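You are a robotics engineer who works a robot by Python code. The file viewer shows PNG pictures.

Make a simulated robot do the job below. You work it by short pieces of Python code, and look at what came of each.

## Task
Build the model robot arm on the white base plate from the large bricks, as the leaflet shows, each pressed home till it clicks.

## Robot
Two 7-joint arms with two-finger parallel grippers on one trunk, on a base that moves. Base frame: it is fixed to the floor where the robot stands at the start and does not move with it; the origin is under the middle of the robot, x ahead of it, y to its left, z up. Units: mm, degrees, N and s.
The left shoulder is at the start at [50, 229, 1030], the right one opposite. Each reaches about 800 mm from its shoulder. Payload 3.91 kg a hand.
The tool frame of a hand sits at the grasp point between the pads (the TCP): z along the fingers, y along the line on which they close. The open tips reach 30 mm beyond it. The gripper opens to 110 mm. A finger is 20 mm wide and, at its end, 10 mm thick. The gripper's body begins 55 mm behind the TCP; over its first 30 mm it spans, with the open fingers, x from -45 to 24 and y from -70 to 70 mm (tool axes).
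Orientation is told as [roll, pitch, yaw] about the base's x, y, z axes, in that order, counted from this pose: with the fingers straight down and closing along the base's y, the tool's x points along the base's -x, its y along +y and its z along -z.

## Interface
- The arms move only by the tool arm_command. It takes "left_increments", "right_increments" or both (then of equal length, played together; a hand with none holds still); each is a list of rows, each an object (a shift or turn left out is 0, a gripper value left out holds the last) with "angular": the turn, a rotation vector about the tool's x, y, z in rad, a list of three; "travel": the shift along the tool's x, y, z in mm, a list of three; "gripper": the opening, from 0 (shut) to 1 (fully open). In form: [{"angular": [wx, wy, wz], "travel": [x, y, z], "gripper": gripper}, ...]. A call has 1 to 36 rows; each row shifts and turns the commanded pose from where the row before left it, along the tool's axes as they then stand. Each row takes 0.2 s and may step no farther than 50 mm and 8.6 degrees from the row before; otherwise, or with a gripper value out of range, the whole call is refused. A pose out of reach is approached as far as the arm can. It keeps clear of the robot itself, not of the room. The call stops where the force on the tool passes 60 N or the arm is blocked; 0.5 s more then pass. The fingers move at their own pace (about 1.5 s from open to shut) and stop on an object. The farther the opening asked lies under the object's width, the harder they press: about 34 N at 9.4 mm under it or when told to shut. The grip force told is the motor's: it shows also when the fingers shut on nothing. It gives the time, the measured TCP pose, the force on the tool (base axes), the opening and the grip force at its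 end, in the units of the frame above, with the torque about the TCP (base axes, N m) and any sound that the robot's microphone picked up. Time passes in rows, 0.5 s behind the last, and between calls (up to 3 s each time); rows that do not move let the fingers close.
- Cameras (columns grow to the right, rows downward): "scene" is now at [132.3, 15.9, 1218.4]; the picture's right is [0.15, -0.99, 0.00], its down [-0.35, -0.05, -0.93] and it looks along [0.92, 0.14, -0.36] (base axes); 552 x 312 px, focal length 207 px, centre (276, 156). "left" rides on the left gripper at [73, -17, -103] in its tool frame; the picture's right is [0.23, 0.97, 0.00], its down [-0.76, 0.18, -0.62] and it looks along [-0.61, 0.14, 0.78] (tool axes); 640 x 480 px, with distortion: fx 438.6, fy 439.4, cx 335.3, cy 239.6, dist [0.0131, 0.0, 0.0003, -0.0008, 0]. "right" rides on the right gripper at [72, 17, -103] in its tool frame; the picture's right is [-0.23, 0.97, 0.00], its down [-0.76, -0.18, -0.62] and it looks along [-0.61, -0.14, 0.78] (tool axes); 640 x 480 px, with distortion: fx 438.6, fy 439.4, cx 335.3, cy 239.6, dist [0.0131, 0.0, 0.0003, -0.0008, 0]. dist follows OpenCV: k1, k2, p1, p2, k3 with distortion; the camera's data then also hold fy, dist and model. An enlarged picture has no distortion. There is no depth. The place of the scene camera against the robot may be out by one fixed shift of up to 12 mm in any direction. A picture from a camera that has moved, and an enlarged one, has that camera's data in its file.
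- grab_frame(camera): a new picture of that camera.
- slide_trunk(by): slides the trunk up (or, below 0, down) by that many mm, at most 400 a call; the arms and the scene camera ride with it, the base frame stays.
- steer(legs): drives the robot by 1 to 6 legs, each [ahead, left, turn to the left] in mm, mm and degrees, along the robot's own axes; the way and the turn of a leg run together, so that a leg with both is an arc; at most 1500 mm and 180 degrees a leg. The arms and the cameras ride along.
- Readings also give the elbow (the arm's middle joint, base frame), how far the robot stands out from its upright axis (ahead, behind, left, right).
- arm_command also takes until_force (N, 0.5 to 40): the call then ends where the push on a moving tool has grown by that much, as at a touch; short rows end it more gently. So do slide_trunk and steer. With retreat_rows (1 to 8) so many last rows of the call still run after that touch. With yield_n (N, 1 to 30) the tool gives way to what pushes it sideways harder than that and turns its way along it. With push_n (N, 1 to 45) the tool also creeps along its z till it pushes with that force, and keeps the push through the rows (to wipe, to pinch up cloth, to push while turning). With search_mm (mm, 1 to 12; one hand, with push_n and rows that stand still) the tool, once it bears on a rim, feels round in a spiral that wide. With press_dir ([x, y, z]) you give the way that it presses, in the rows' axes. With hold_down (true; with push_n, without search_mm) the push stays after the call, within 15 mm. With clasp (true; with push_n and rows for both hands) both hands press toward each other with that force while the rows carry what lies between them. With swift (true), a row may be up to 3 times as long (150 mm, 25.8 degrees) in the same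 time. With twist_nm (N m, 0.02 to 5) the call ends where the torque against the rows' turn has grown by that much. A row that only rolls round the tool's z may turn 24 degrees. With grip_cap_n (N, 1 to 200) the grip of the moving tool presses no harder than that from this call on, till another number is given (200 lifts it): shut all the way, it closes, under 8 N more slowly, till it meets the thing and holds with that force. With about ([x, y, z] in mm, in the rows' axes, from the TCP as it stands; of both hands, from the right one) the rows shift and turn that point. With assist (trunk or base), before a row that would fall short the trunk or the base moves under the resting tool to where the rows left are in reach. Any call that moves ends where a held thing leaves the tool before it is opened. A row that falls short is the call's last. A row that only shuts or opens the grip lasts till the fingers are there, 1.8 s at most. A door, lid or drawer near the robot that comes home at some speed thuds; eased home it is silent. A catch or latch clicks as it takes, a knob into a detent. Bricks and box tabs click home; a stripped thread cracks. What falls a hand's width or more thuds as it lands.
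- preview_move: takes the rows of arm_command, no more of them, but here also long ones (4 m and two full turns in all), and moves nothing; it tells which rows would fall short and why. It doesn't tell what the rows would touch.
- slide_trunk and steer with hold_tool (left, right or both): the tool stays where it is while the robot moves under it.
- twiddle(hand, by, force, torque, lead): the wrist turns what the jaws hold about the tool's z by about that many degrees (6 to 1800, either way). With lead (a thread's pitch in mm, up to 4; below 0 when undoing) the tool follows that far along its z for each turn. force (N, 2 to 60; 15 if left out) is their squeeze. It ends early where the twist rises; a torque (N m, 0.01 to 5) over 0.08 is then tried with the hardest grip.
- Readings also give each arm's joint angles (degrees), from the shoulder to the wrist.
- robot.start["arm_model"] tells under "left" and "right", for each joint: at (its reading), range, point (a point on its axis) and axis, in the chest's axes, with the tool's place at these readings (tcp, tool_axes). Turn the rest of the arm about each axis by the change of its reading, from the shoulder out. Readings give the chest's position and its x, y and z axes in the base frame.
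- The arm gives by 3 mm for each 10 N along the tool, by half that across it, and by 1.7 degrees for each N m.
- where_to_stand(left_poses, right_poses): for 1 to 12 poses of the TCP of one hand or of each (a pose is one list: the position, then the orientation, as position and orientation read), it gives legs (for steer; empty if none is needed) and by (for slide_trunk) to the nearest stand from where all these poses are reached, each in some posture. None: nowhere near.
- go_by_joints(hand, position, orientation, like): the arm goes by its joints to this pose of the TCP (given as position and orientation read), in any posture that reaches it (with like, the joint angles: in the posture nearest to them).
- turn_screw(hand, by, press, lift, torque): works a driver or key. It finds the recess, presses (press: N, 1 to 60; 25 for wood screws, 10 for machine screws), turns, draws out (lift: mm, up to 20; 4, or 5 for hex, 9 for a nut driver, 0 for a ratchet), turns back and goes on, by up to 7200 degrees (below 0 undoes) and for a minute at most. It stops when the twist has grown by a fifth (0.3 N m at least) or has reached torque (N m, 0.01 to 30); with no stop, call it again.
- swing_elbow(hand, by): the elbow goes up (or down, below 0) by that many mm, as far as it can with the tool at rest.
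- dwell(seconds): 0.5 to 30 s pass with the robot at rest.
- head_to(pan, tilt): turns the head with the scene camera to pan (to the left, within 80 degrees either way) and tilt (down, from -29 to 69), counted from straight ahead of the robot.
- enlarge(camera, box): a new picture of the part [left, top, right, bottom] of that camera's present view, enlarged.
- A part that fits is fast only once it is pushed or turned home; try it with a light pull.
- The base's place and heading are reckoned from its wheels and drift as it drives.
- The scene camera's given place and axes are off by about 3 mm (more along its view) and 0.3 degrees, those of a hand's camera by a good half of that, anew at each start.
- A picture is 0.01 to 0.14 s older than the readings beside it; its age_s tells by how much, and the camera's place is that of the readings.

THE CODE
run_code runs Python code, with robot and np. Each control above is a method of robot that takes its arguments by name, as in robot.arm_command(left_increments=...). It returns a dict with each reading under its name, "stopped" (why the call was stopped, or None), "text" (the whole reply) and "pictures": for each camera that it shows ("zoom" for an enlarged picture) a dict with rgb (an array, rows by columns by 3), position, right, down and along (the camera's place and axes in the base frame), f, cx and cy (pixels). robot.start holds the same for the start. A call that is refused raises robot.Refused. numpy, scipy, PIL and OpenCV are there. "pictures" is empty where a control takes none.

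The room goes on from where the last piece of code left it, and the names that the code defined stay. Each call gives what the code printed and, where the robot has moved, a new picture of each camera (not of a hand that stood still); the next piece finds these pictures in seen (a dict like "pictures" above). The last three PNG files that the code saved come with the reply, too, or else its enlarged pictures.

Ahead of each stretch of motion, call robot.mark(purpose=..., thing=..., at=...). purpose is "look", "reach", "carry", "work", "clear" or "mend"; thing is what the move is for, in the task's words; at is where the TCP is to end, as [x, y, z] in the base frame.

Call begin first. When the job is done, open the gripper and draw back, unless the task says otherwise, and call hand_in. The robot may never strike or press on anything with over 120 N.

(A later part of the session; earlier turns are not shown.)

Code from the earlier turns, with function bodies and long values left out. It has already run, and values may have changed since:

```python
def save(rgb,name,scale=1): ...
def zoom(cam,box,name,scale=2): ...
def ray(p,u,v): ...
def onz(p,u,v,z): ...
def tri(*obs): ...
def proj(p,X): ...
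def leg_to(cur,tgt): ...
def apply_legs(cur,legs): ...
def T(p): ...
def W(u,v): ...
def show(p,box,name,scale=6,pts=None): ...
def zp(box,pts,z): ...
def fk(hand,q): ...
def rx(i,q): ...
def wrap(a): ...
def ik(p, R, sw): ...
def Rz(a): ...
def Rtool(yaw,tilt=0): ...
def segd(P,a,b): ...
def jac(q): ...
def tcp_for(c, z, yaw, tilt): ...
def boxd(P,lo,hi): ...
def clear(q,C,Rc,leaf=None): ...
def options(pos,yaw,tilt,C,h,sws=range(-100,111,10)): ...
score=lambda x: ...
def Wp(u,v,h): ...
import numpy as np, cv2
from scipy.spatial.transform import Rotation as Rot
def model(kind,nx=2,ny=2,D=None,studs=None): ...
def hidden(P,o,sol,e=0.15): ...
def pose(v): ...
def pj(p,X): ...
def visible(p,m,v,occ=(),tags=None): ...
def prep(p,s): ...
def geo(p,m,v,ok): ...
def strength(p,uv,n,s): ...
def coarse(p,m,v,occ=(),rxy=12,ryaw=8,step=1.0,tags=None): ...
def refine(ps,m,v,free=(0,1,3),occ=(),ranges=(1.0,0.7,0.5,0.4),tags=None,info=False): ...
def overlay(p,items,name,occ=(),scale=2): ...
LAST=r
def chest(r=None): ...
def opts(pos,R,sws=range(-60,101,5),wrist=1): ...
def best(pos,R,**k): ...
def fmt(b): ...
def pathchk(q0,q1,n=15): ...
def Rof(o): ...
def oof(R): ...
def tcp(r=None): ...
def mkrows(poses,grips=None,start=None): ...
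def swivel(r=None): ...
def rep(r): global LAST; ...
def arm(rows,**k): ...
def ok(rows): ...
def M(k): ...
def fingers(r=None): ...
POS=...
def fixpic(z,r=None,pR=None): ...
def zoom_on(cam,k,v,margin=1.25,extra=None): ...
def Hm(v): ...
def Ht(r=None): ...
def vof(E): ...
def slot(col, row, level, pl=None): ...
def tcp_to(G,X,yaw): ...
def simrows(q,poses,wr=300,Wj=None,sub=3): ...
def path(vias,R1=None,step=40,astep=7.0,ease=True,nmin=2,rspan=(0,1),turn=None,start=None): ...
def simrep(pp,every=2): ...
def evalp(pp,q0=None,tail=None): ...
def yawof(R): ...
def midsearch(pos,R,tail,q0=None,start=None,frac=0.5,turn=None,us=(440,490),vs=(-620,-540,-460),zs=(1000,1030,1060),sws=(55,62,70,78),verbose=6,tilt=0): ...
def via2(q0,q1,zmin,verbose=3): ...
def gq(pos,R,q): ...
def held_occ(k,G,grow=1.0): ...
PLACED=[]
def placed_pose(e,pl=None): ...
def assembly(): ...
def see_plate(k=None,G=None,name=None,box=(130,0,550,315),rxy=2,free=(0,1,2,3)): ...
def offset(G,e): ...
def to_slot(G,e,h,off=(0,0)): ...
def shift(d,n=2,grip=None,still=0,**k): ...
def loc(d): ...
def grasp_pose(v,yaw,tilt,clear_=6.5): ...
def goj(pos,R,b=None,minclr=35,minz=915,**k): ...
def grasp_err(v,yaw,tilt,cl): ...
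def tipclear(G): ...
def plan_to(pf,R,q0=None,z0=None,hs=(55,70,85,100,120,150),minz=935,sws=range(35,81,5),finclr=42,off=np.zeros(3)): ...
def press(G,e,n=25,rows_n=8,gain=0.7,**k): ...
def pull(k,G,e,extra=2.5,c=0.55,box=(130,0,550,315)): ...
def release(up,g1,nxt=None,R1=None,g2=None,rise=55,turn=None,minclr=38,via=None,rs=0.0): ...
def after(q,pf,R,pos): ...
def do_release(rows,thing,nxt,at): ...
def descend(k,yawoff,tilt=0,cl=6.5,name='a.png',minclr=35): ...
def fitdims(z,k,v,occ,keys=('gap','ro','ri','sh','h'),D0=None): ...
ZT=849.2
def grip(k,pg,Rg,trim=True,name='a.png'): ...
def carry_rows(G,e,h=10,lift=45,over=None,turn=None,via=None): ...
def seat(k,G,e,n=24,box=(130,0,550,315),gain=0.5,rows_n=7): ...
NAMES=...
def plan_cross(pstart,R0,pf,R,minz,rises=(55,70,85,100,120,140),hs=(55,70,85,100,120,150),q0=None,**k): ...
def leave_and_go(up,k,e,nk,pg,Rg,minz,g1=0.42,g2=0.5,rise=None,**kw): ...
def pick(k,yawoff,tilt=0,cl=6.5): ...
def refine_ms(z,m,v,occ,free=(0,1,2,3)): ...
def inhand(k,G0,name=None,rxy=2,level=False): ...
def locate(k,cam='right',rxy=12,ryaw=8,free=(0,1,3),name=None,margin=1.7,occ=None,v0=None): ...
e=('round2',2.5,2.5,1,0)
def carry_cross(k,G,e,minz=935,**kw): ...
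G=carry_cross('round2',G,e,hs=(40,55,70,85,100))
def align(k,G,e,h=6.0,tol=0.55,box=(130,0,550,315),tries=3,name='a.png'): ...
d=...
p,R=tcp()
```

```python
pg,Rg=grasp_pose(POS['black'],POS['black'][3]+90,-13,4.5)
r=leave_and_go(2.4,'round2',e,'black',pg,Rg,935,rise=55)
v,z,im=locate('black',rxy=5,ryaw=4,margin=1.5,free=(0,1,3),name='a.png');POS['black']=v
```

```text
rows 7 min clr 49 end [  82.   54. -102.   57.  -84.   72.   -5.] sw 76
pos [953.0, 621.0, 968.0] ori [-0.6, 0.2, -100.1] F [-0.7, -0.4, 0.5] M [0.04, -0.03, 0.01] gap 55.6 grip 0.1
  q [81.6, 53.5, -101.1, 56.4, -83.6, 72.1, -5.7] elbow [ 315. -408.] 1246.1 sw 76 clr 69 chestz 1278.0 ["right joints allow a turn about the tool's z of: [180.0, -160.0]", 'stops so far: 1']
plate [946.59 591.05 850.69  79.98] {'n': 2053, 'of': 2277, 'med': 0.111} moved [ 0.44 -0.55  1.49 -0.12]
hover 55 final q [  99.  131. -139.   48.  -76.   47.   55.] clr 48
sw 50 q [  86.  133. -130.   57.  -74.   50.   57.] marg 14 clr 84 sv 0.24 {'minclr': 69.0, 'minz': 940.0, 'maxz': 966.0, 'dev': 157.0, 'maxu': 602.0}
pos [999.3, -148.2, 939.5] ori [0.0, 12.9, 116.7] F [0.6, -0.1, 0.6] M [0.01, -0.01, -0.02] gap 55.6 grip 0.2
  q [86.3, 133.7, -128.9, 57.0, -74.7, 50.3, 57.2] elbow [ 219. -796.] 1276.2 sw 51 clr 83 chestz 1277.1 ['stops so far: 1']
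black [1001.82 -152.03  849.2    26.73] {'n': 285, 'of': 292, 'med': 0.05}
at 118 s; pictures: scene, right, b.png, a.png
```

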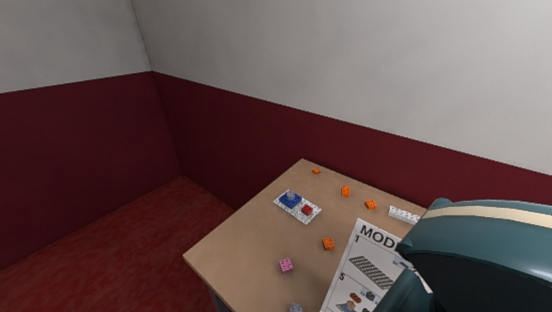

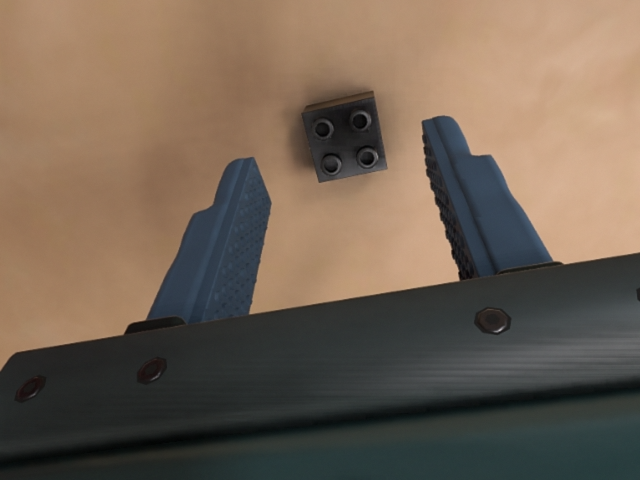

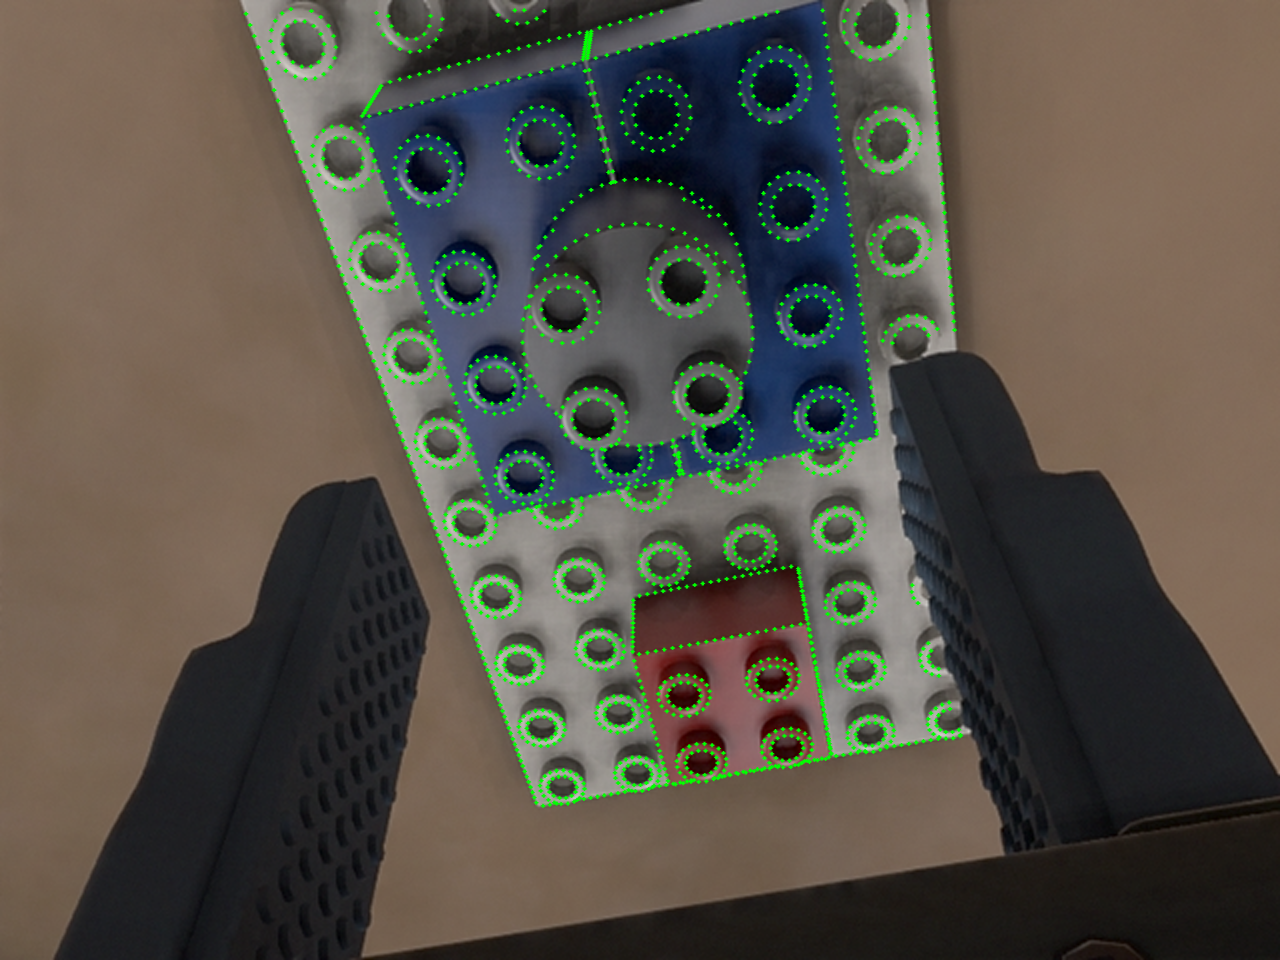

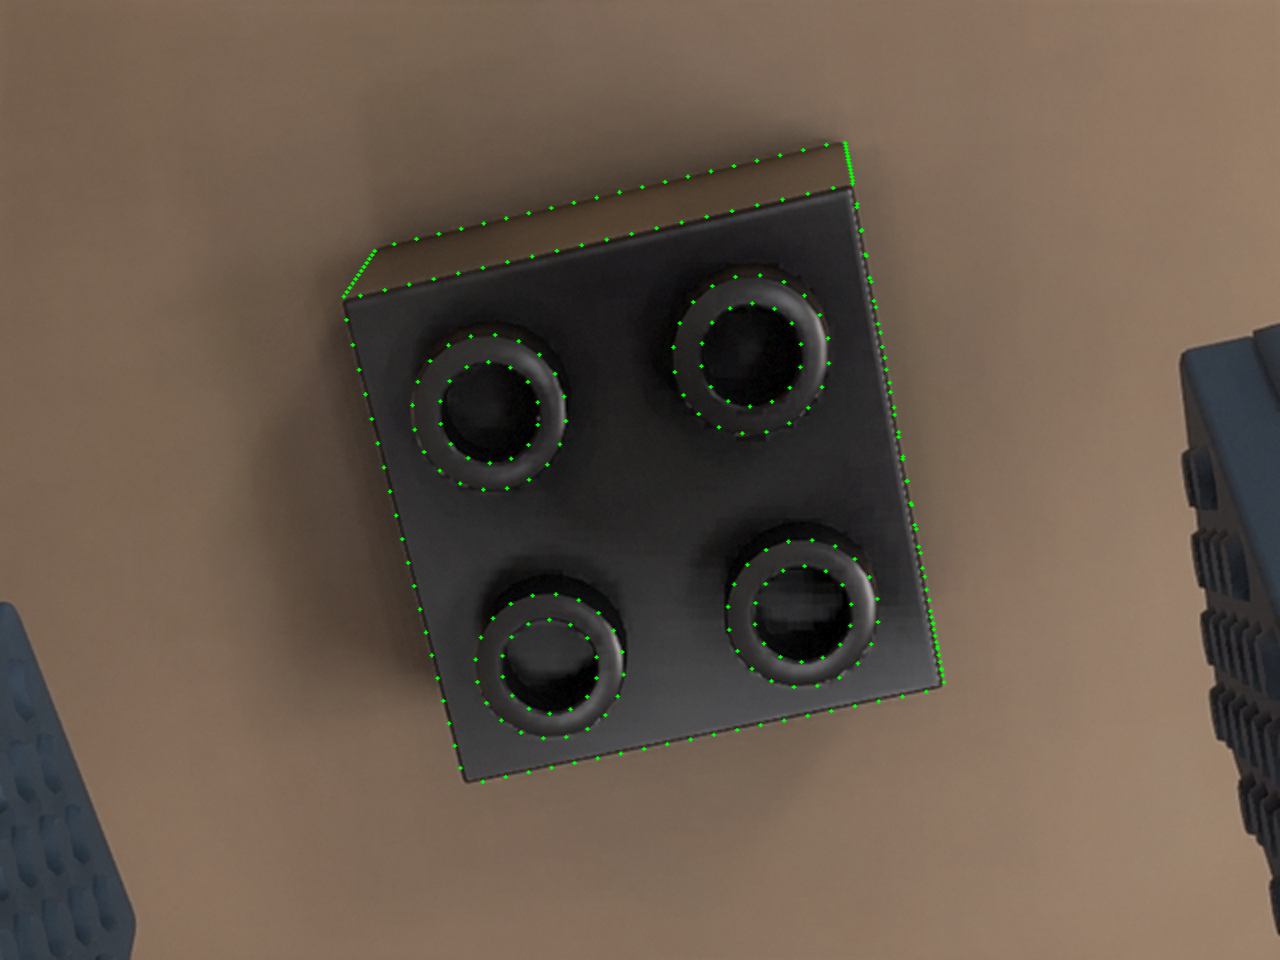

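```python
def pick(k,yawoff,tilt=0,cl=6.5,lo=0.9,hi=1.8):
    pg,Rg,z=descend(k,yawoff,tilt,cl,name=None);p,R=tcp();d=pg-p
    need=d[2]>lo or d[2]<-hi or np.linalg.norm(d[:2])>2.2
    return grip(k,pg,Rg if need else R,trim=need)
G=pick('black',90,-13,cl=5.0,lo=2.0)
```

```text
sim clr 45 [  99.  131. -139.   48.  -76.   48.   54.]
pos [1000.7, -145.6, 886.0] ori [0.2, 13.2, 116.5] F [1.0, -0.6, -1.7] M [-0.02, -0.01, -0.01] gap 55.6 grip 0.2
  q [97.9, 131.0, -139.0, 49.1, -76.0, 46.8, 55.6] elbow [ 231. -785.] 1236.5 sw 51 clr 49 chestz 1277.1 ["right joints allow a turn about the tool's z of: [120.0, -220.0]", 'stops so far: 1']
black [1001.9  -149.77  849.43   26.42] {'n': 254, 'of': 267, 'med': 0.041, 'zspread': 0.0}
to grasp (tool) [0.07 0.78 0.11] base [-0.65 -0.43 -0.08] turn [ 0.18 -0.2   0.08]
pos [1000.6, -145.4, 886.3] ori [0.1, 13.3, 116.7] F [0.6, 0.0, -0.7] M [0.0, 0.01, -0.01] gap 30.4 grip 34.3
  q [97.8, 131.0, -139.0, 49.2, -76.1, 46.8, 55.7] elbow [ 231. -784.] 1237.0 sw 51 clr 49 chestz 1277.1 ["right joints allow a turn about the tool's z of: [120.0, -220.0]", 'stops so far: 1']
in hand black t [-4.22 -0.1  37.06] world [1002.62 -149.33  849.26   26.56] lean [0. 0.] free lean [-0.13  0.13] {'n': 235, 'of': 248, 'med': 0.05, 'zspread': 0.0}
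tip corners above underside [ 5.54 10.14] along brick [-0.08 -2.48]
at 120 s; pictures: scene, right, a.png
```

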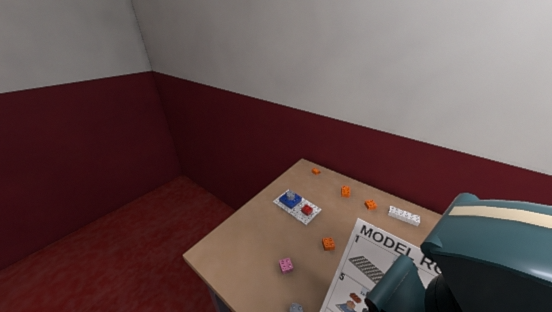

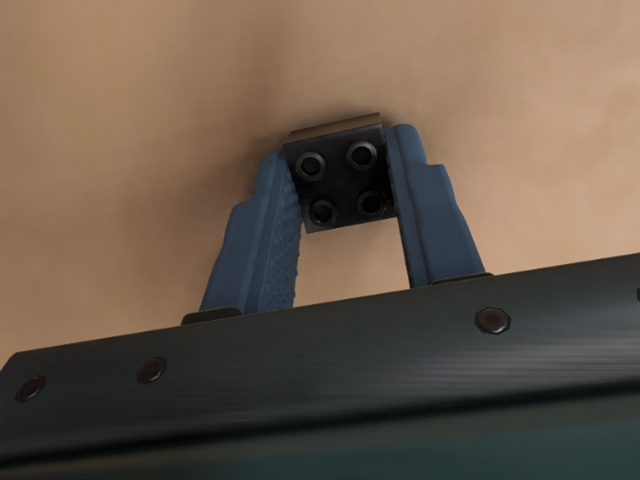

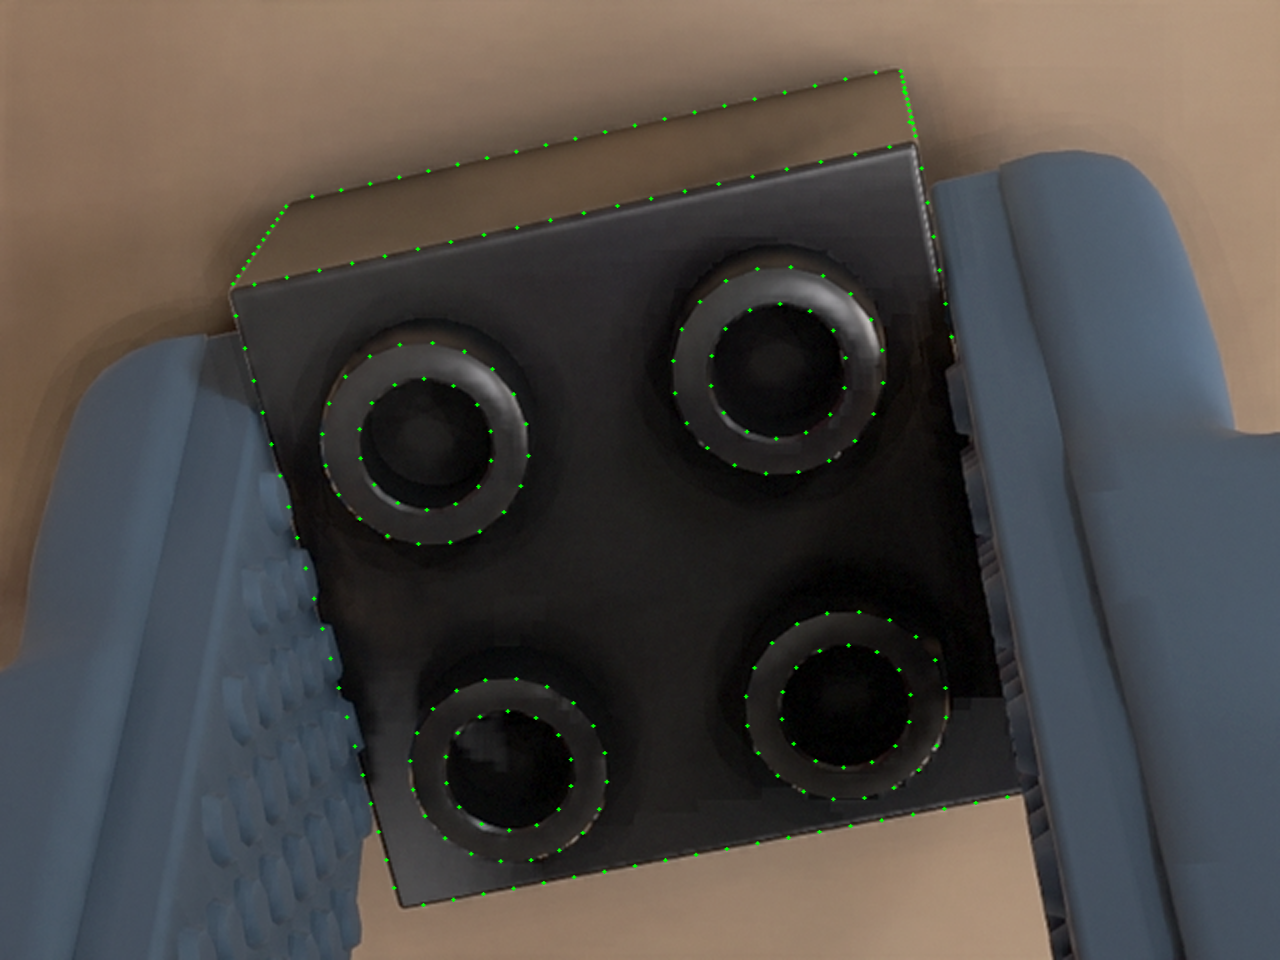

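```python
e=('black',7.5,2.5,1,90)
print(oof(to_slot(G,e,0)[1]))
G=carry_cross('black',G,e,rises=(55,70,90,120),hs=(40,55,70,85,100,120))
```

```text
[  0.1         13.3        -99.88940013]
rise 55 hover 40 sw 75 q [  77.   78. -100.   89.  -94.   54.    5.] marg 47 clr 76 sv 0.32 {'minclr': 76.0, 'minz': 941.0, 'maxz': 953.0, 'dev': 128.0, 'maxu': 570.0}
rise 70 hover 40 sw 75 q [  77.   78. -100.   89.  -94.   54.    5.] marg 47 clr 76 sv 0.32 {'minclr': 76.0, 'minz': 942.0, 'maxz': 956.0, 'dev': 124.0, 'maxu': 566.0}
rise 90 hover 40 sw 75 q [  77.   78. -100.   89.  -94.   54.    5.] marg 47 clr 76 sv 0.32 {'minclr': 76.0, 'minz': 943.0, 'maxz': 976.0, 'dev': 120.0, 'maxu': 562.0}
rise 120 hover 40 sw 75 q [  77.   78. -100.   89.  -94.   54.    5.] marg 47 clr 76 sv 0.32 {'minclr': 76.0, 'minz': 943.0, 'maxz': 1006.0, 'dev': 117.0, 'maxu': 557.0}
pos [998.9, -148.3, 941.0] ori [0.2, 13.2, 116.6] F [-0.5, 1.0, -1.1] M [0.0, 0.04, -0.02] gap 30.4 grip 34.0
  q [85.0, 133.3, -129.7, 57.7, -73.6, 49.0, 57.5] elbow [ 223. -794.] 1280.8 sw 49 clr 86 chestz 1277.0 ["right joints allow a turn about the tool's z of: [120.0, -230.0]", 'stops so far: 1']
hover 40 final q [  73.   74. -103.   85.  -94.   48.    4.] clr 70
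sw 75 q [  78.   78. -101.   89.  -94.   54.    5.] marg 46 clr 76 sv 0.32 {'minclr': 76.0, 'minz': 940.0, 'maxz': 953.0, 'dev': 127.0, 'maxu': 567.0}
pos [936.4, 539.5, 951.9] ori [0.2, 13.1, -100.0] F [0.2, 0.0, 0.4] M [-0.02, 0.02, 0.01] gap 30.4 grip 34.4
  q [75.7, 77.0, -98.5, 88.5, -94.2, 54.4, 4.9] elbow [ 346. -531.] 1254.1 sw 75 clr 77 chestz 1279.7 ['stops so far: 1']
in hand black t [-4.150e+00 -3.000e-02  3.681e+01] world [937.24 543.72 915.11 169.77] lean [-0.21 -0.06] free lean [-0.29 -0.53] {'n': 233, 'of': 248, 'med': 0.048, 'zspread': 0.0}
plate [947.03 590.77 848.09  79.91] {'n': 873, 'of': 951, 'med': 0.103} moved [ 0.43 -0.28 -2.6  -0.07]
brick - slot: xy [-1.37  0.21] height 41.42 yaw -0.135 lean [-0.21 -0.06]
at 123 s; pictures: scene, right, a.png
```

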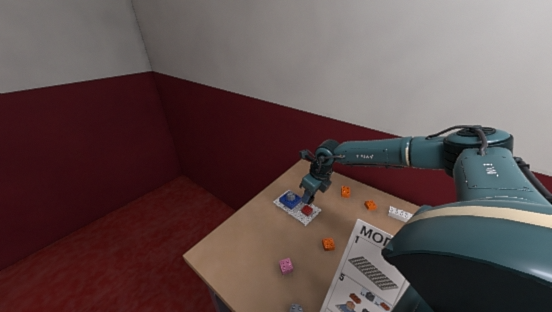

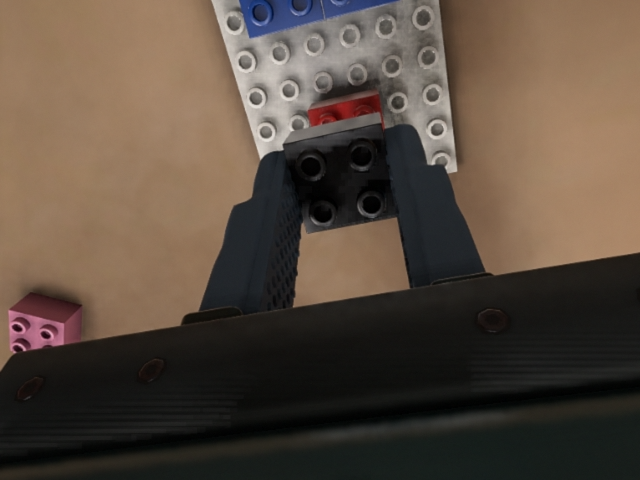

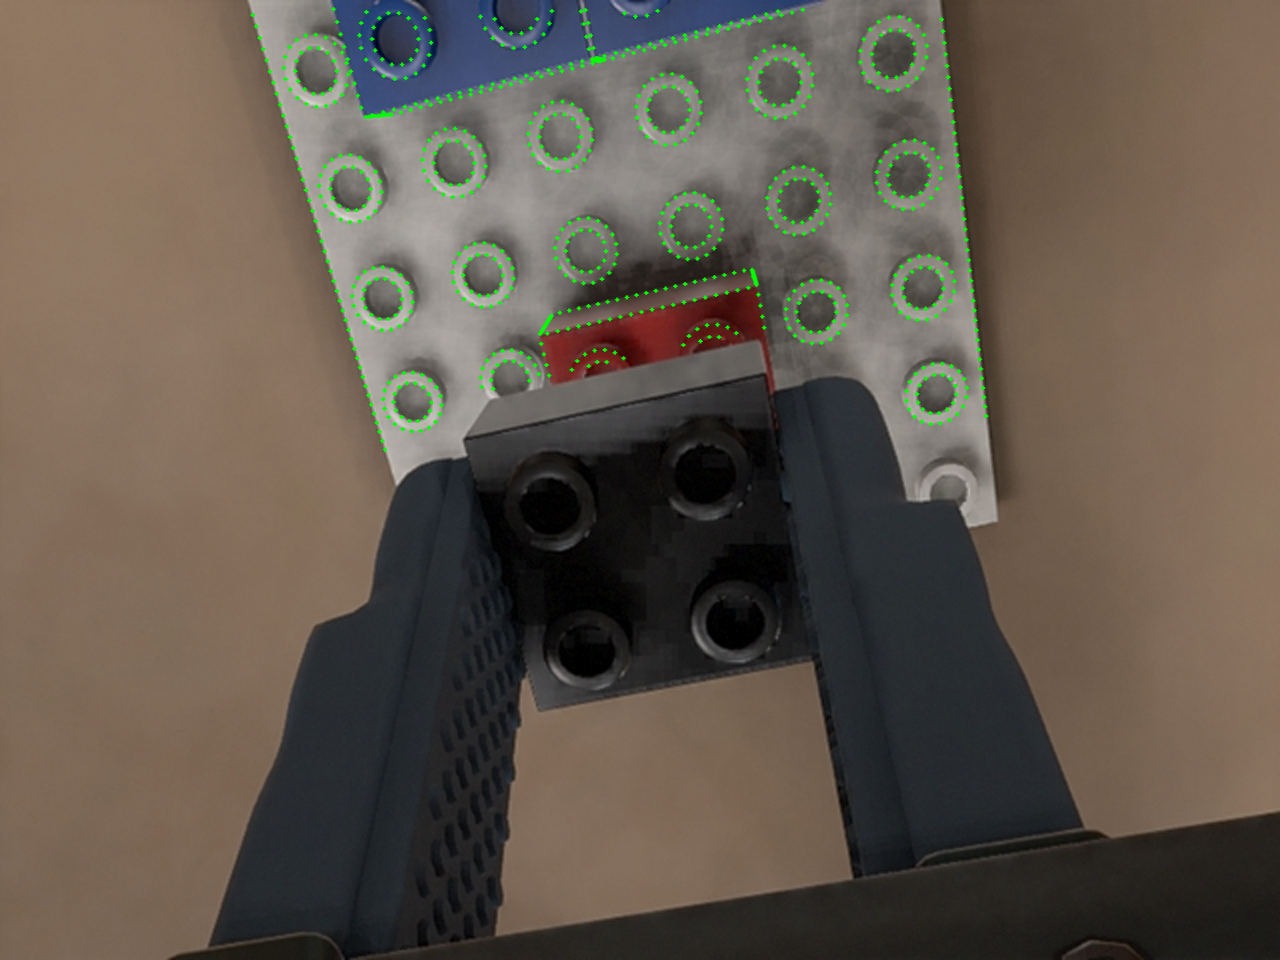

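```python
def finish(k,G,e,n=24,tol=0.6,**kw):
    d=align(k,G,e,**kw)
    if np.linalg.norm(d[:2])>=tol+0.1: print('NOT ALIGNED');return G,None
    G2,d,clicked=seat(k,G,e,n=n,gain=0.0);print('clicked',clicked)
    if not clicked or d[2]>1: return G2,None
    return G2,pull(k,G2,e,extra=2.0)
G,up=finish('black',G,e);print(up)
```

```text
brick - slot: xy [-1.37  0.21] height 41.42 yaw -0.135 lean [-0.21 -0.06]
pos [939.3, 540.2, 918.7] ori [0.1, 13.3, -99.8] F [0.3, 0.8, -0.1] M [-0.01, 0.02, 0.02] gap 30.4 grip 33.9
  q [71.5, 74.7, -99.5, 85.1, -93.9, 48.9, 3.9] elbow [ 346. -520.] 1246.3 sw 72 clr 71 chestz 1279.7 ["right joints allow a turn about the tool's z of: [160.0, -170.0]", 'stops so far: 1']
plate [948.11 592.54 849.18  80.06] {'n': 767, 'of': 841, 'med': 0.096} moved [1.08 1.78 1.09 0.15]
brick - slot: xy [ 0.27 -0.7 ] height 7.14 yaw -0.06 lean [0. 0.]
pos [939.8, 539.4, 917.8] ori [0.1, 13.4, -99.8] F [0.1, 1.2, 0.9] M [-0.01, 0.03, 0.01] gap 30.4 grip 33.9
  q [71.4, 74.5, -99.6, 85.0, -94.0, 48.8, 4.0] elbow [ 344. -519.] 1244.8 sw 72 clr 71 chestz 1279.7 ["right joints allow a turn about the tool's z of: [160.0, -170.0]", 'stops so far: 1']
plate [949.26 590.95 849.35  80.05] {'n': 737, 'of': 825, 'med': 0.09} moved [ 1.15 -1.59  0.17 -0.01]
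brick - slot: xy [-0.37  0.15] height 6.08 yaw -0.055 lean [ 0.1  -0.02]
pos [938.5, 540.1, 912.3] ori [0.1, 13.7, -99.9] F [-1.4, -5.6, 23.3] M [-0.21, 0.08, 0.01] gap 30.4 grip 33.5
  q [70.3, 73.7, -99.5, 83.6, -93.7, 47.6, 3.5] elbow [ 348. -518.] 1238.1 sw 71 clr 70 chestz 1279.8 ["right joints allow a turn about the tool's z of: [160.0, -170.0]", 'heard: click', 'stops so far: 1']
in hand black t [-4.11 -0.05 36.77] world [939.32 544.74 875.6  169.93] lean [ 0.39 -0.07] free lean [ 0.54 -0.52] {'n': 226, 'of': 248, 'med': 0.052, 'zspread': 0.0}
plate [947.62 591.88 849.78  79.99] {'n': 739, 'of': 808, 'med': 0.092} moved [-1.64  0.93  0.43 -0.06]
brick - slot: xy [0.04 0.13] height 0.22 yaw -0.055 lean [ 0.39 -0.07]
clicked True
pos [937.9, 540.7, 913.6] ori [0.1, 13.2, -99.8] F [-1.4, 0.3, -0.7] M [-0.05, -0.01, 0.0] gap 30.4 grip 33.9
  q [70.6, 74.0, -99.1, 84.3, -94.0, 48.6, 3.8] elbow [ 346. -515.] 1242.0 sw 72 clr 68 chestz 1278.4 ["right joints allow a turn about the tool's z of: [160.0, -170.0]", 'stops so far: 1']
plate [946.91 592.09 850.85  80.05] {'n': 727, 'of': 808, 'med': 0.096} moved [ 0.07  0.13  0.23 -0.04]
brick - slot: xy [0.05 0.21] height 0.41 yaw -0.015 lean [-0.1   0.02]
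rose 1.3 mean F [-0.12, -0.13, -0.63]
2.050153273761339
at 128 s; pictures: scene, right, a.png
```

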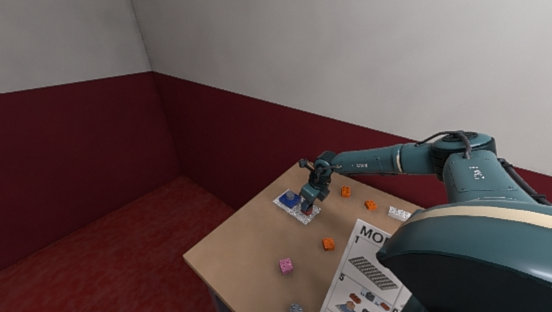

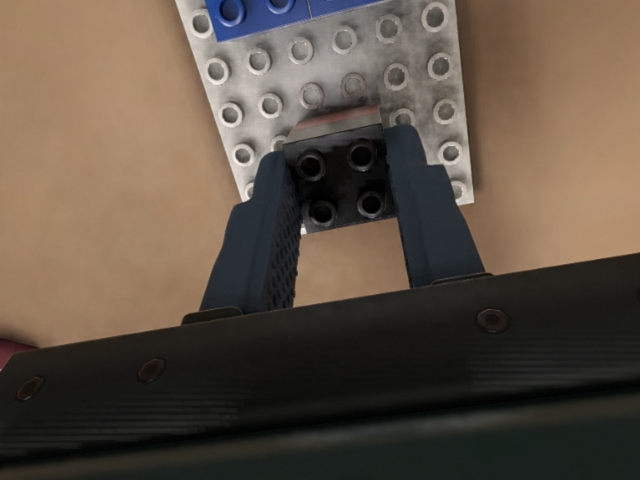

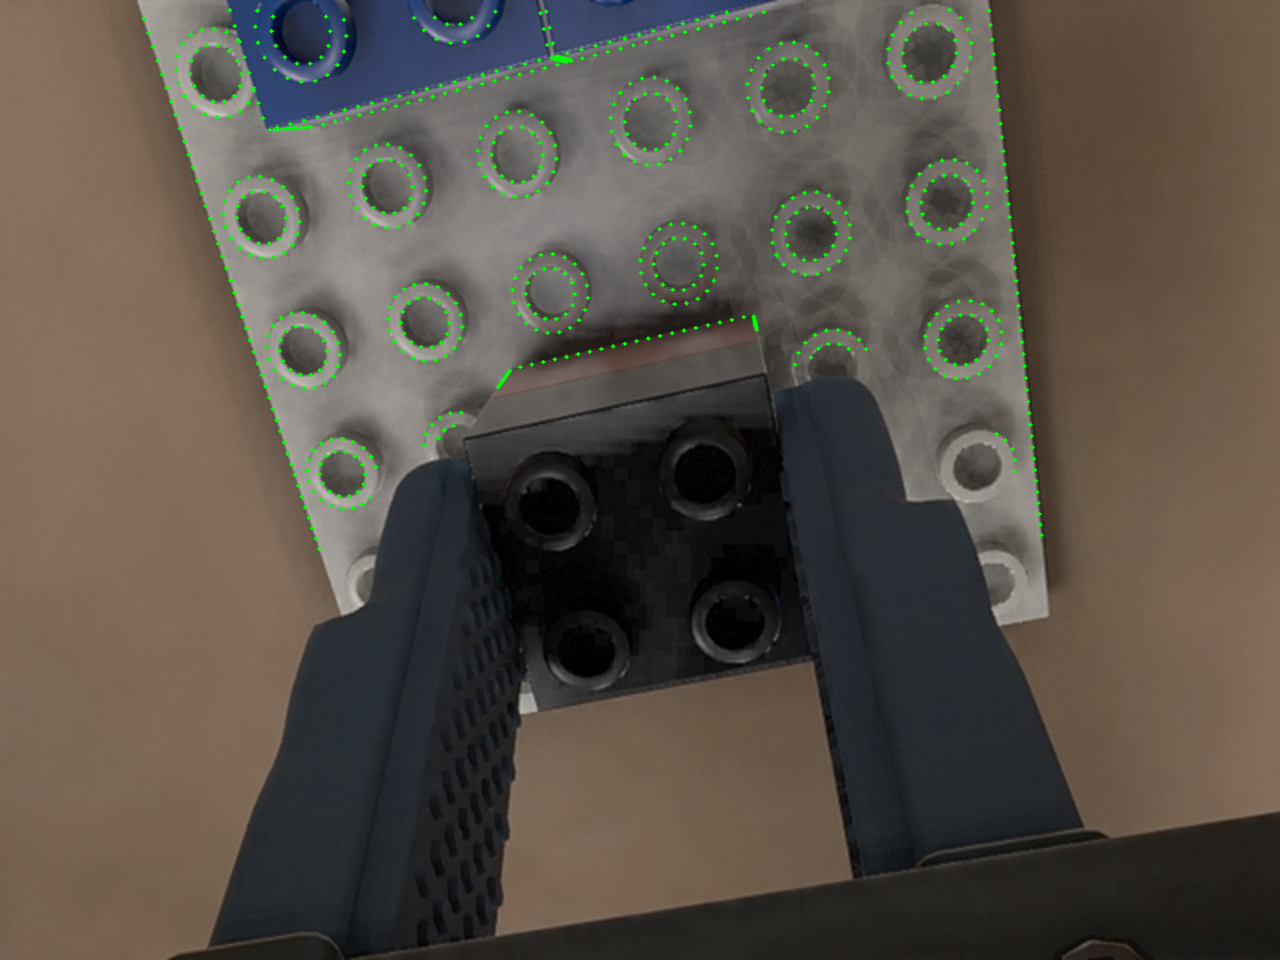

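```python
v_,z_,im=locate('o3',cam='scene',rxy=8,ryaw=6,name='a.png',margin=2);POS['o3']=v_
s=robot.grab_frame(camera='scene')['pictures']['scene']
zc=robot.enlarge(camera='scene',box=[312,193,404,245])['pictures']['zoom'];save(zc['rgb'],'b.png',2)
for tilt in (0,10,20):
    pg,Rg=grasp_pose(POS['o3'],POS['o3'][3]-180,tilt,5);ph=pg+[0,0,60];print('tilt',tilt,fmt(best(pg,Rg)))
    rows,o=release(1.8,0.42,ph,Rg,0.5,rise=45,rs=0.1);after(o[-1][0],pg,Rg,ph)
    pos,b=plan_to(pg,Rg,o[6][0],960,minz=925,finclr=30);print(fmt(b))
```

```text
o3 [849.4  425.45 849.2   40.12] {'n': 253, 'of': 292, 'med': 0.193}
tilt 0 sw 65 q [  76.   83. -115.  107. -106.   54.   62.] marg 32 clr 43 sv 0.33
rows 13 min clr 46 end [  73.   90. -101.  114. -103.   64.   59.] sw 73
  then down: [  67.   84. -106.  107. -106.   55.   61.] clr 41 sw 66
hover 85 final q [  43.   84.  -80.  107. -108.   57.   60.] clr 42
sw 75 q [  50.   92.  -74.  116. -100.   68.   58.] marg 47 clr 55 sv 0.41
tilt 10 sw 60 q [  92.   78. -133.   99.  -87.   56.   50.] marg 14 clr 66 sv 0.33
rows 14 min clr 68 end [  74.   86. -100.  106.  -91.   71.   51.] sw 74
  then down: [  68.   80. -105.   99.  -92.   61.   50.] clr 65 sw 67
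hover 55 final q [  91.   78. -132.   99.  -88.   56.   50.] clr 66
sw 70 q [  99.   84. -128.  105.  -89.   68.   51.] marg 19 clr 72 sv 0.39
tilt 20 sw 60 q [  85.   73. -125.   90.  -75.   64.   40.] marg 22 clr 78 sv 0.35
rows 15 min clr 68 end [  74.   81. -100.   97.  -81.   78.   44.] sw 73
  then down: [  68.   75. -104.   90.  -80.   69.   41.] clr 67 sw 67
hover 55 final q [  92.   72. -135.   90.  -72.   61.   39.] clr 85
sw 65 q [ 101.   78. -133.   96.  -75.   72.   43.] marg 14 clr 92 sv 0.36
at 128 s; pictures: a.png, b.png
```

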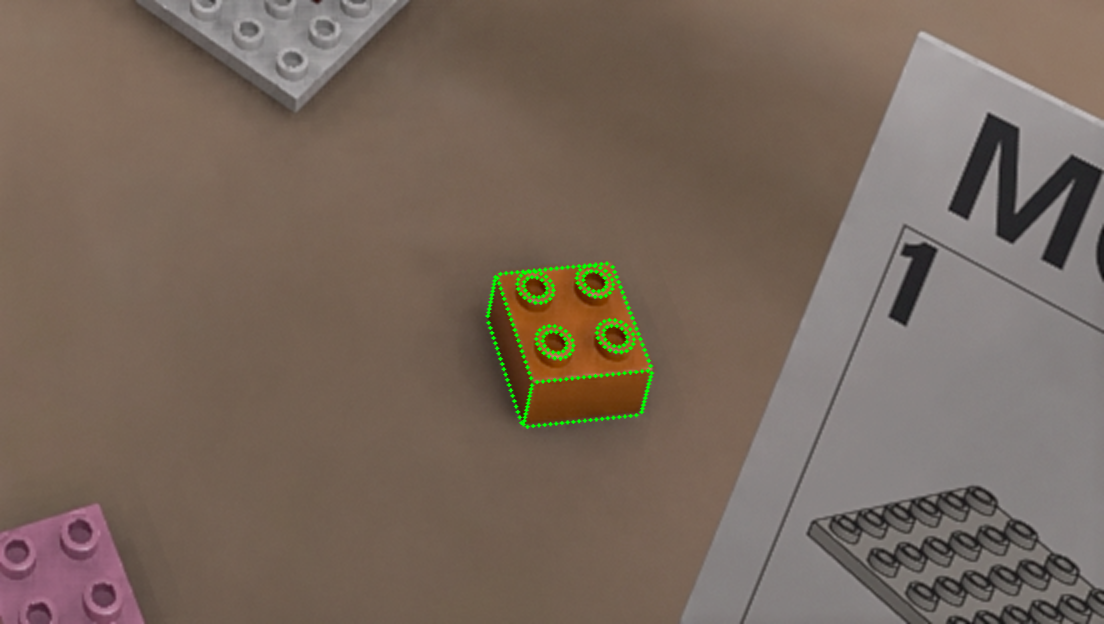

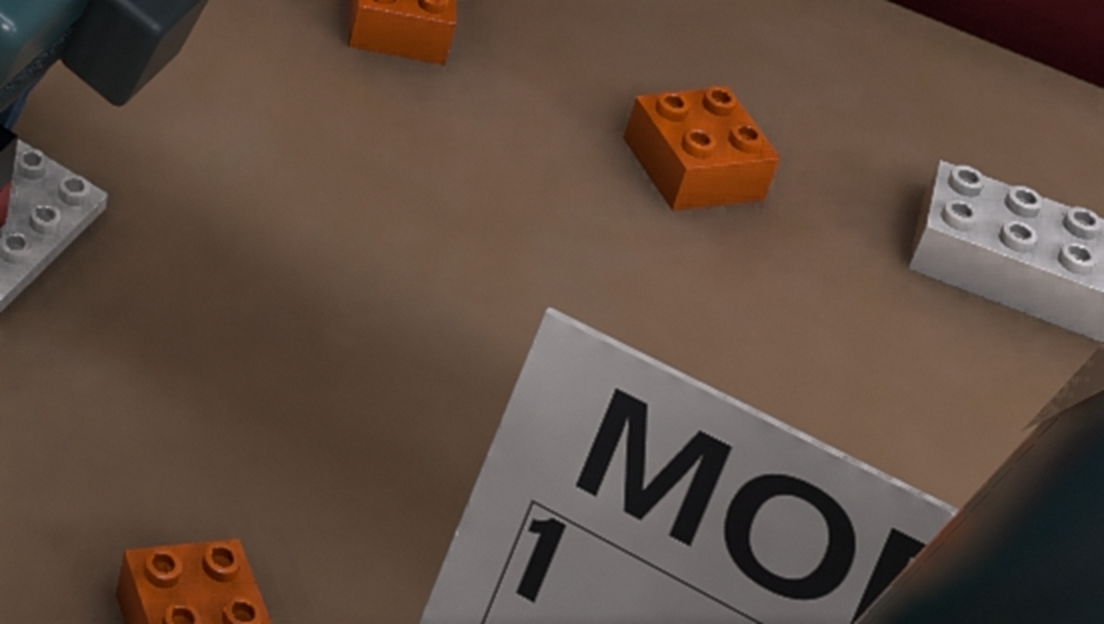

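```python
pg,Rg=grasp_pose(POS['o3'],POS['o3'][3]-180,0,5);ph=pg+[0,0,60]
rows,o=release(1.8,0.42,ph,Rg,0.5,rise=45,rs=0.1)
assert ok(rows)
r=do_release(rows,"black brick","orange 2x2 brick",pg);PLACED.append(e);POS['plate'][2]=ZT
v,z,im=locate('o3',rxy=8,ryaw=4,margin=1.5,free=(0,1,3),name='a.png');POS['o3']=v
```

```text
rows 13 min clr 46 end [  73.   90. -101.  114. -103.   64.   59.] sw 73
pos [937.4, 540.7, 939.7] ori [0.1, 13.3, -99.8] F [0.7, 0.2, 0.3] M [0.04, -0.01, -0.02] gap 46.4 grip 0.0
  q [72.8, 76.1, -97.3, 87.0, -94.3, 52.4, 4.2] elbow [ 346. -527.] 1248.3 sw 75 clr 73 chestz 1278.4 ["right joints allow a turn about the tool's z of: [160.0, -170.0]", 'stops so far: 1']
pos [849.4, 424.6, 946.0] ori [-0.3, 0.4, -140.1] F [0.8, -0.7, -0.4] M [-0.01, 0.02, 0.01] gap 55.1 grip 0.0
  q [69.0, 90.2, -97.5, 114.4, -102.8, 63.7, 59.2] elbow [ 343. -602.] 1268.2 sw 73 clr 46 chestz 1278.5 ["right joints allow a turn about the tool's z of: [110.0, -230.0]", 'stops so far: 1']
o3 [854.6  427.07 849.2   40.12] {'n': 260, 'of': 274, 'med': 0.082}
at 132 s; pictures: scene, right, a.png
```

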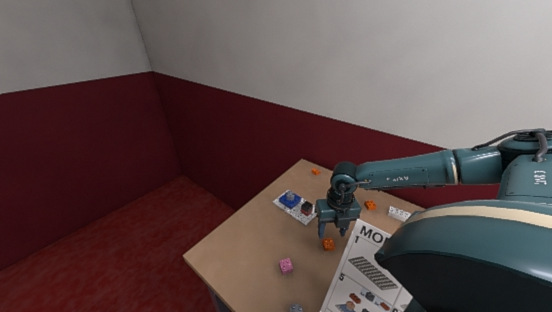

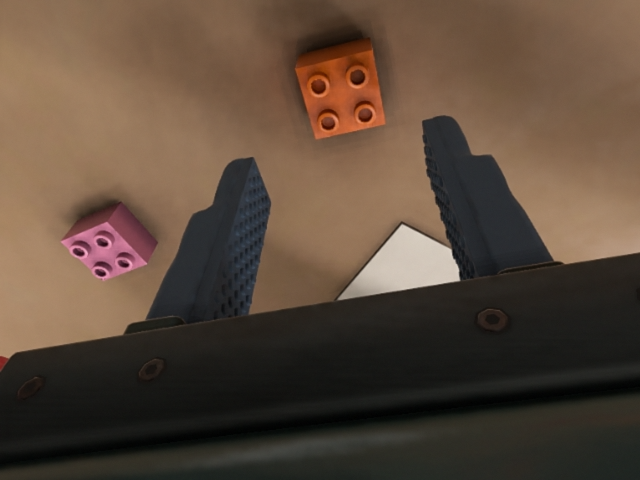

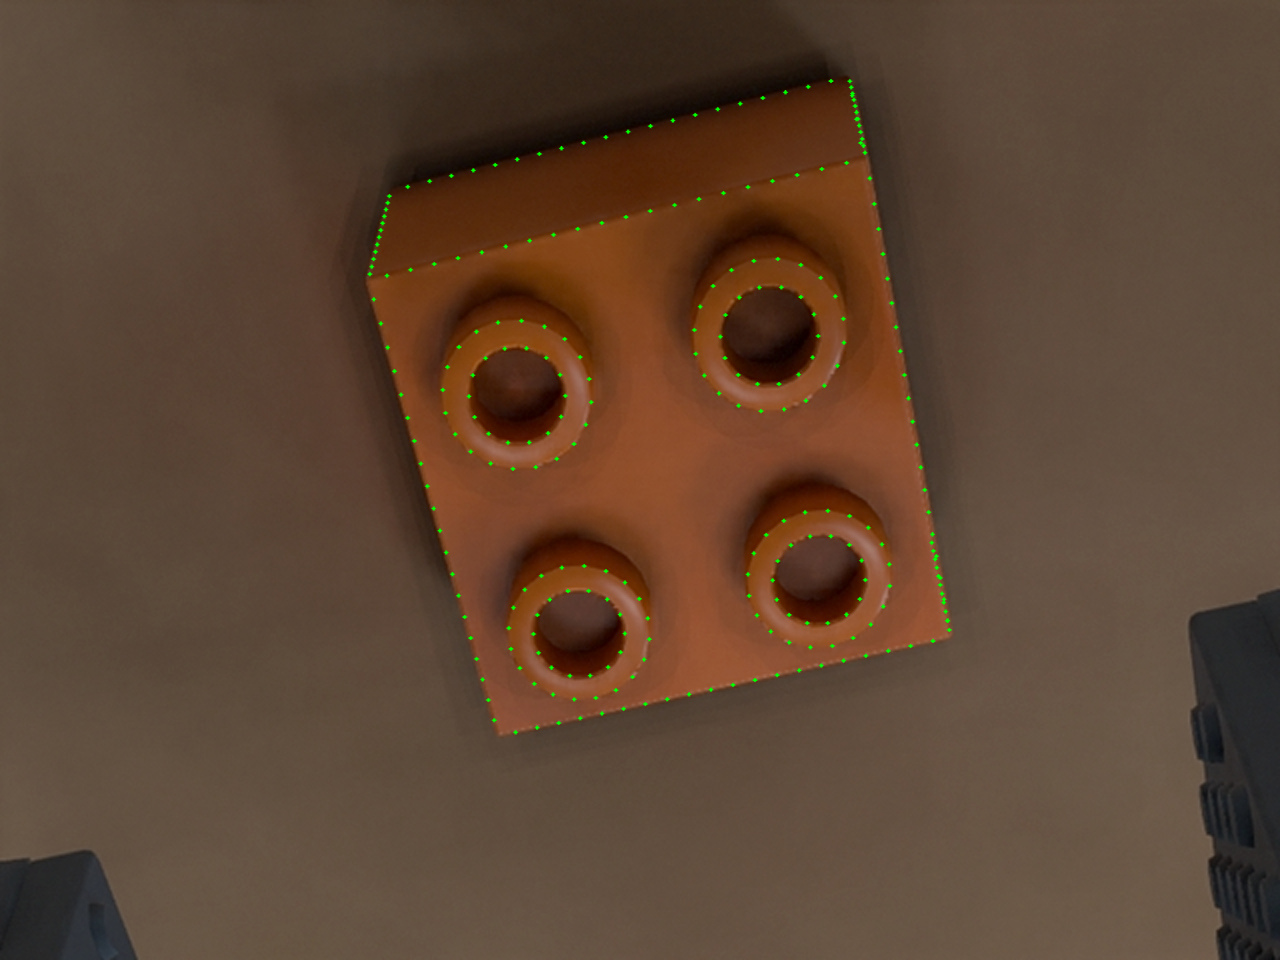

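```python
G=pick('o3',-180,0,cl=5.5,lo=2.0)
e=('o3',2.5,2.5,2,0)
def carry(k,G,e,top,h=7.0,over=25,turn=None,via=None,minclr=35,up=None):
    p,R=tcp();pf,Rf=to_slot(G,e,h);dv=pf-p;dv[2]=0
    vias=[p+[0,0,up or (top-p[2])*0.55]]+(via or [np.r_[(p+0.25*dv)[:2],top-4],np.r_[(p+0.7*dv)[:2],top]])+[np.r_[pf[:2],pf[2]+over*0.7],pf]
    pp=path(vias,Rf,step=28,turn=turn,rspan=(0.15,0.85));o=simrows(LAST['right_joint angles'],pp+[(pf-[0,0,h],Rf)]);c=min(x[1] for x in o)
    print('rows',len(pp),'min clr',round(c),'end',o[-1][0].round(),'sw',round(o[-1][2]),'err',round(max(x[3] for x in o),1))
    rows=mkrows(pp)+[{}]*3
    if c<minclr or not ok(rows): print('NOT MOVED');return None
    robot.mark(purpose="carry",thing=NAMES[k],at=[float(x) for x in to_slot(G,e,0)[0].round()])
    arm(rows);G,vh=inhand(k,G,None,0);see_plate(k,G,'a.png',rxy=4);offset(G,e);return G
G_=carry('o3',G,e,top=965,h=8.5)
```

```text
sim clr 44 [  64.   84. -102.  106. -106.   55.   60.]
pos [856.3, 425.8, 882.9] ori [0.2, -0.4, -139.5] F [0.1, 0.0, -0.1] M [0.03, -0.02, 0.02] gap 55.1 grip 0.1
  q [62.7, 83.4, -100.9, 105.8, -105.2, 55.1, 59.1] elbow [ 348. -567.] 1249.9 sw 67 clr 48 chestz 1278.5 ["right joints allow a turn about the tool's z of: [110.0, -230.0]", 'stops so far: 1']
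o3 [856.42 426.28 849.45  40.05] {'n': 255, 'of': 270, 'med': 0.077, 'zspread': 0.0}
to grasp (tool) [ 0.39 -0.28 -2.05] base [0.12 0.48 2.05] turn [0.2  0.4  0.45]
pos [855.5, 427.0, 885.8] ori [0.0, 0.1, -139.9] F [0.1, -1.0, 1.4] M [-0.04, -0.05, -0.03] gap 30.4 grip 33.8
  q [62.8, 83.9, -100.7, 106.3, -105.5, 54.9, 59.7] elbow [ 346. -572.] 1255.0 sw 67 clr 48 chestz 1278.5 ["right joints allow a turn about the tool's z of: [110.0, -230.0]", 'stops so far: 1']
in hand o3 t [ 0.3  -0.1  35.79] world [855.71 427.31 850.01  39.91] lean [0. 0.] free lean [-0.33 -0.34] {'n': 228, 'of': 250, 'med': 0.069, 'zspread': 0.0}
tip corners above underside [5.77 5.81] along brick [-0.31 -0.1 ]
rows 15 min clr 46 end [ 72.  51. -90.  52. -90.  72.  -7.] sw 82 err 0.0
pos [954.8, 623.0, 936.9] ori [-0.1, 0.4, -100.0] F [0.3, 0.2, 0.4] M [0.0, 0.03, 0.0] gap 30.4 grip 34.1
  q [73.9, 51.5, -92.7, 53.0, -88.7, 71.4, -6.6] elbow [ 309. -404.] 1222.9 sw 80 clr 51 chestz 1279.4 ["right joints allow a turn about the tool's z of: [180.0, -160.0]", 'stops so far: 1']
in hand o3 t [ 0.41 -0.09 35.73] world [954.77 623.68 901.18  79.8 ] lean [0.31 0.05] free lean [ 0.26 -0.39] {'n': 232, 'of': 250, 'med': 0.069, 'zspread': 0.0}
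plate [948.73 592.7  849.03  80.12] {'n': 946, 'of': 1014, 'med': 0.116} moved [ 1.82  0.6  -0.17  0.07]
brick - slot: xy [ 0.54 -0.54] height 7.34 yaw -0.315 lean [0.31 0.05]
at 138 s; pictures: scene, right, a.png
```

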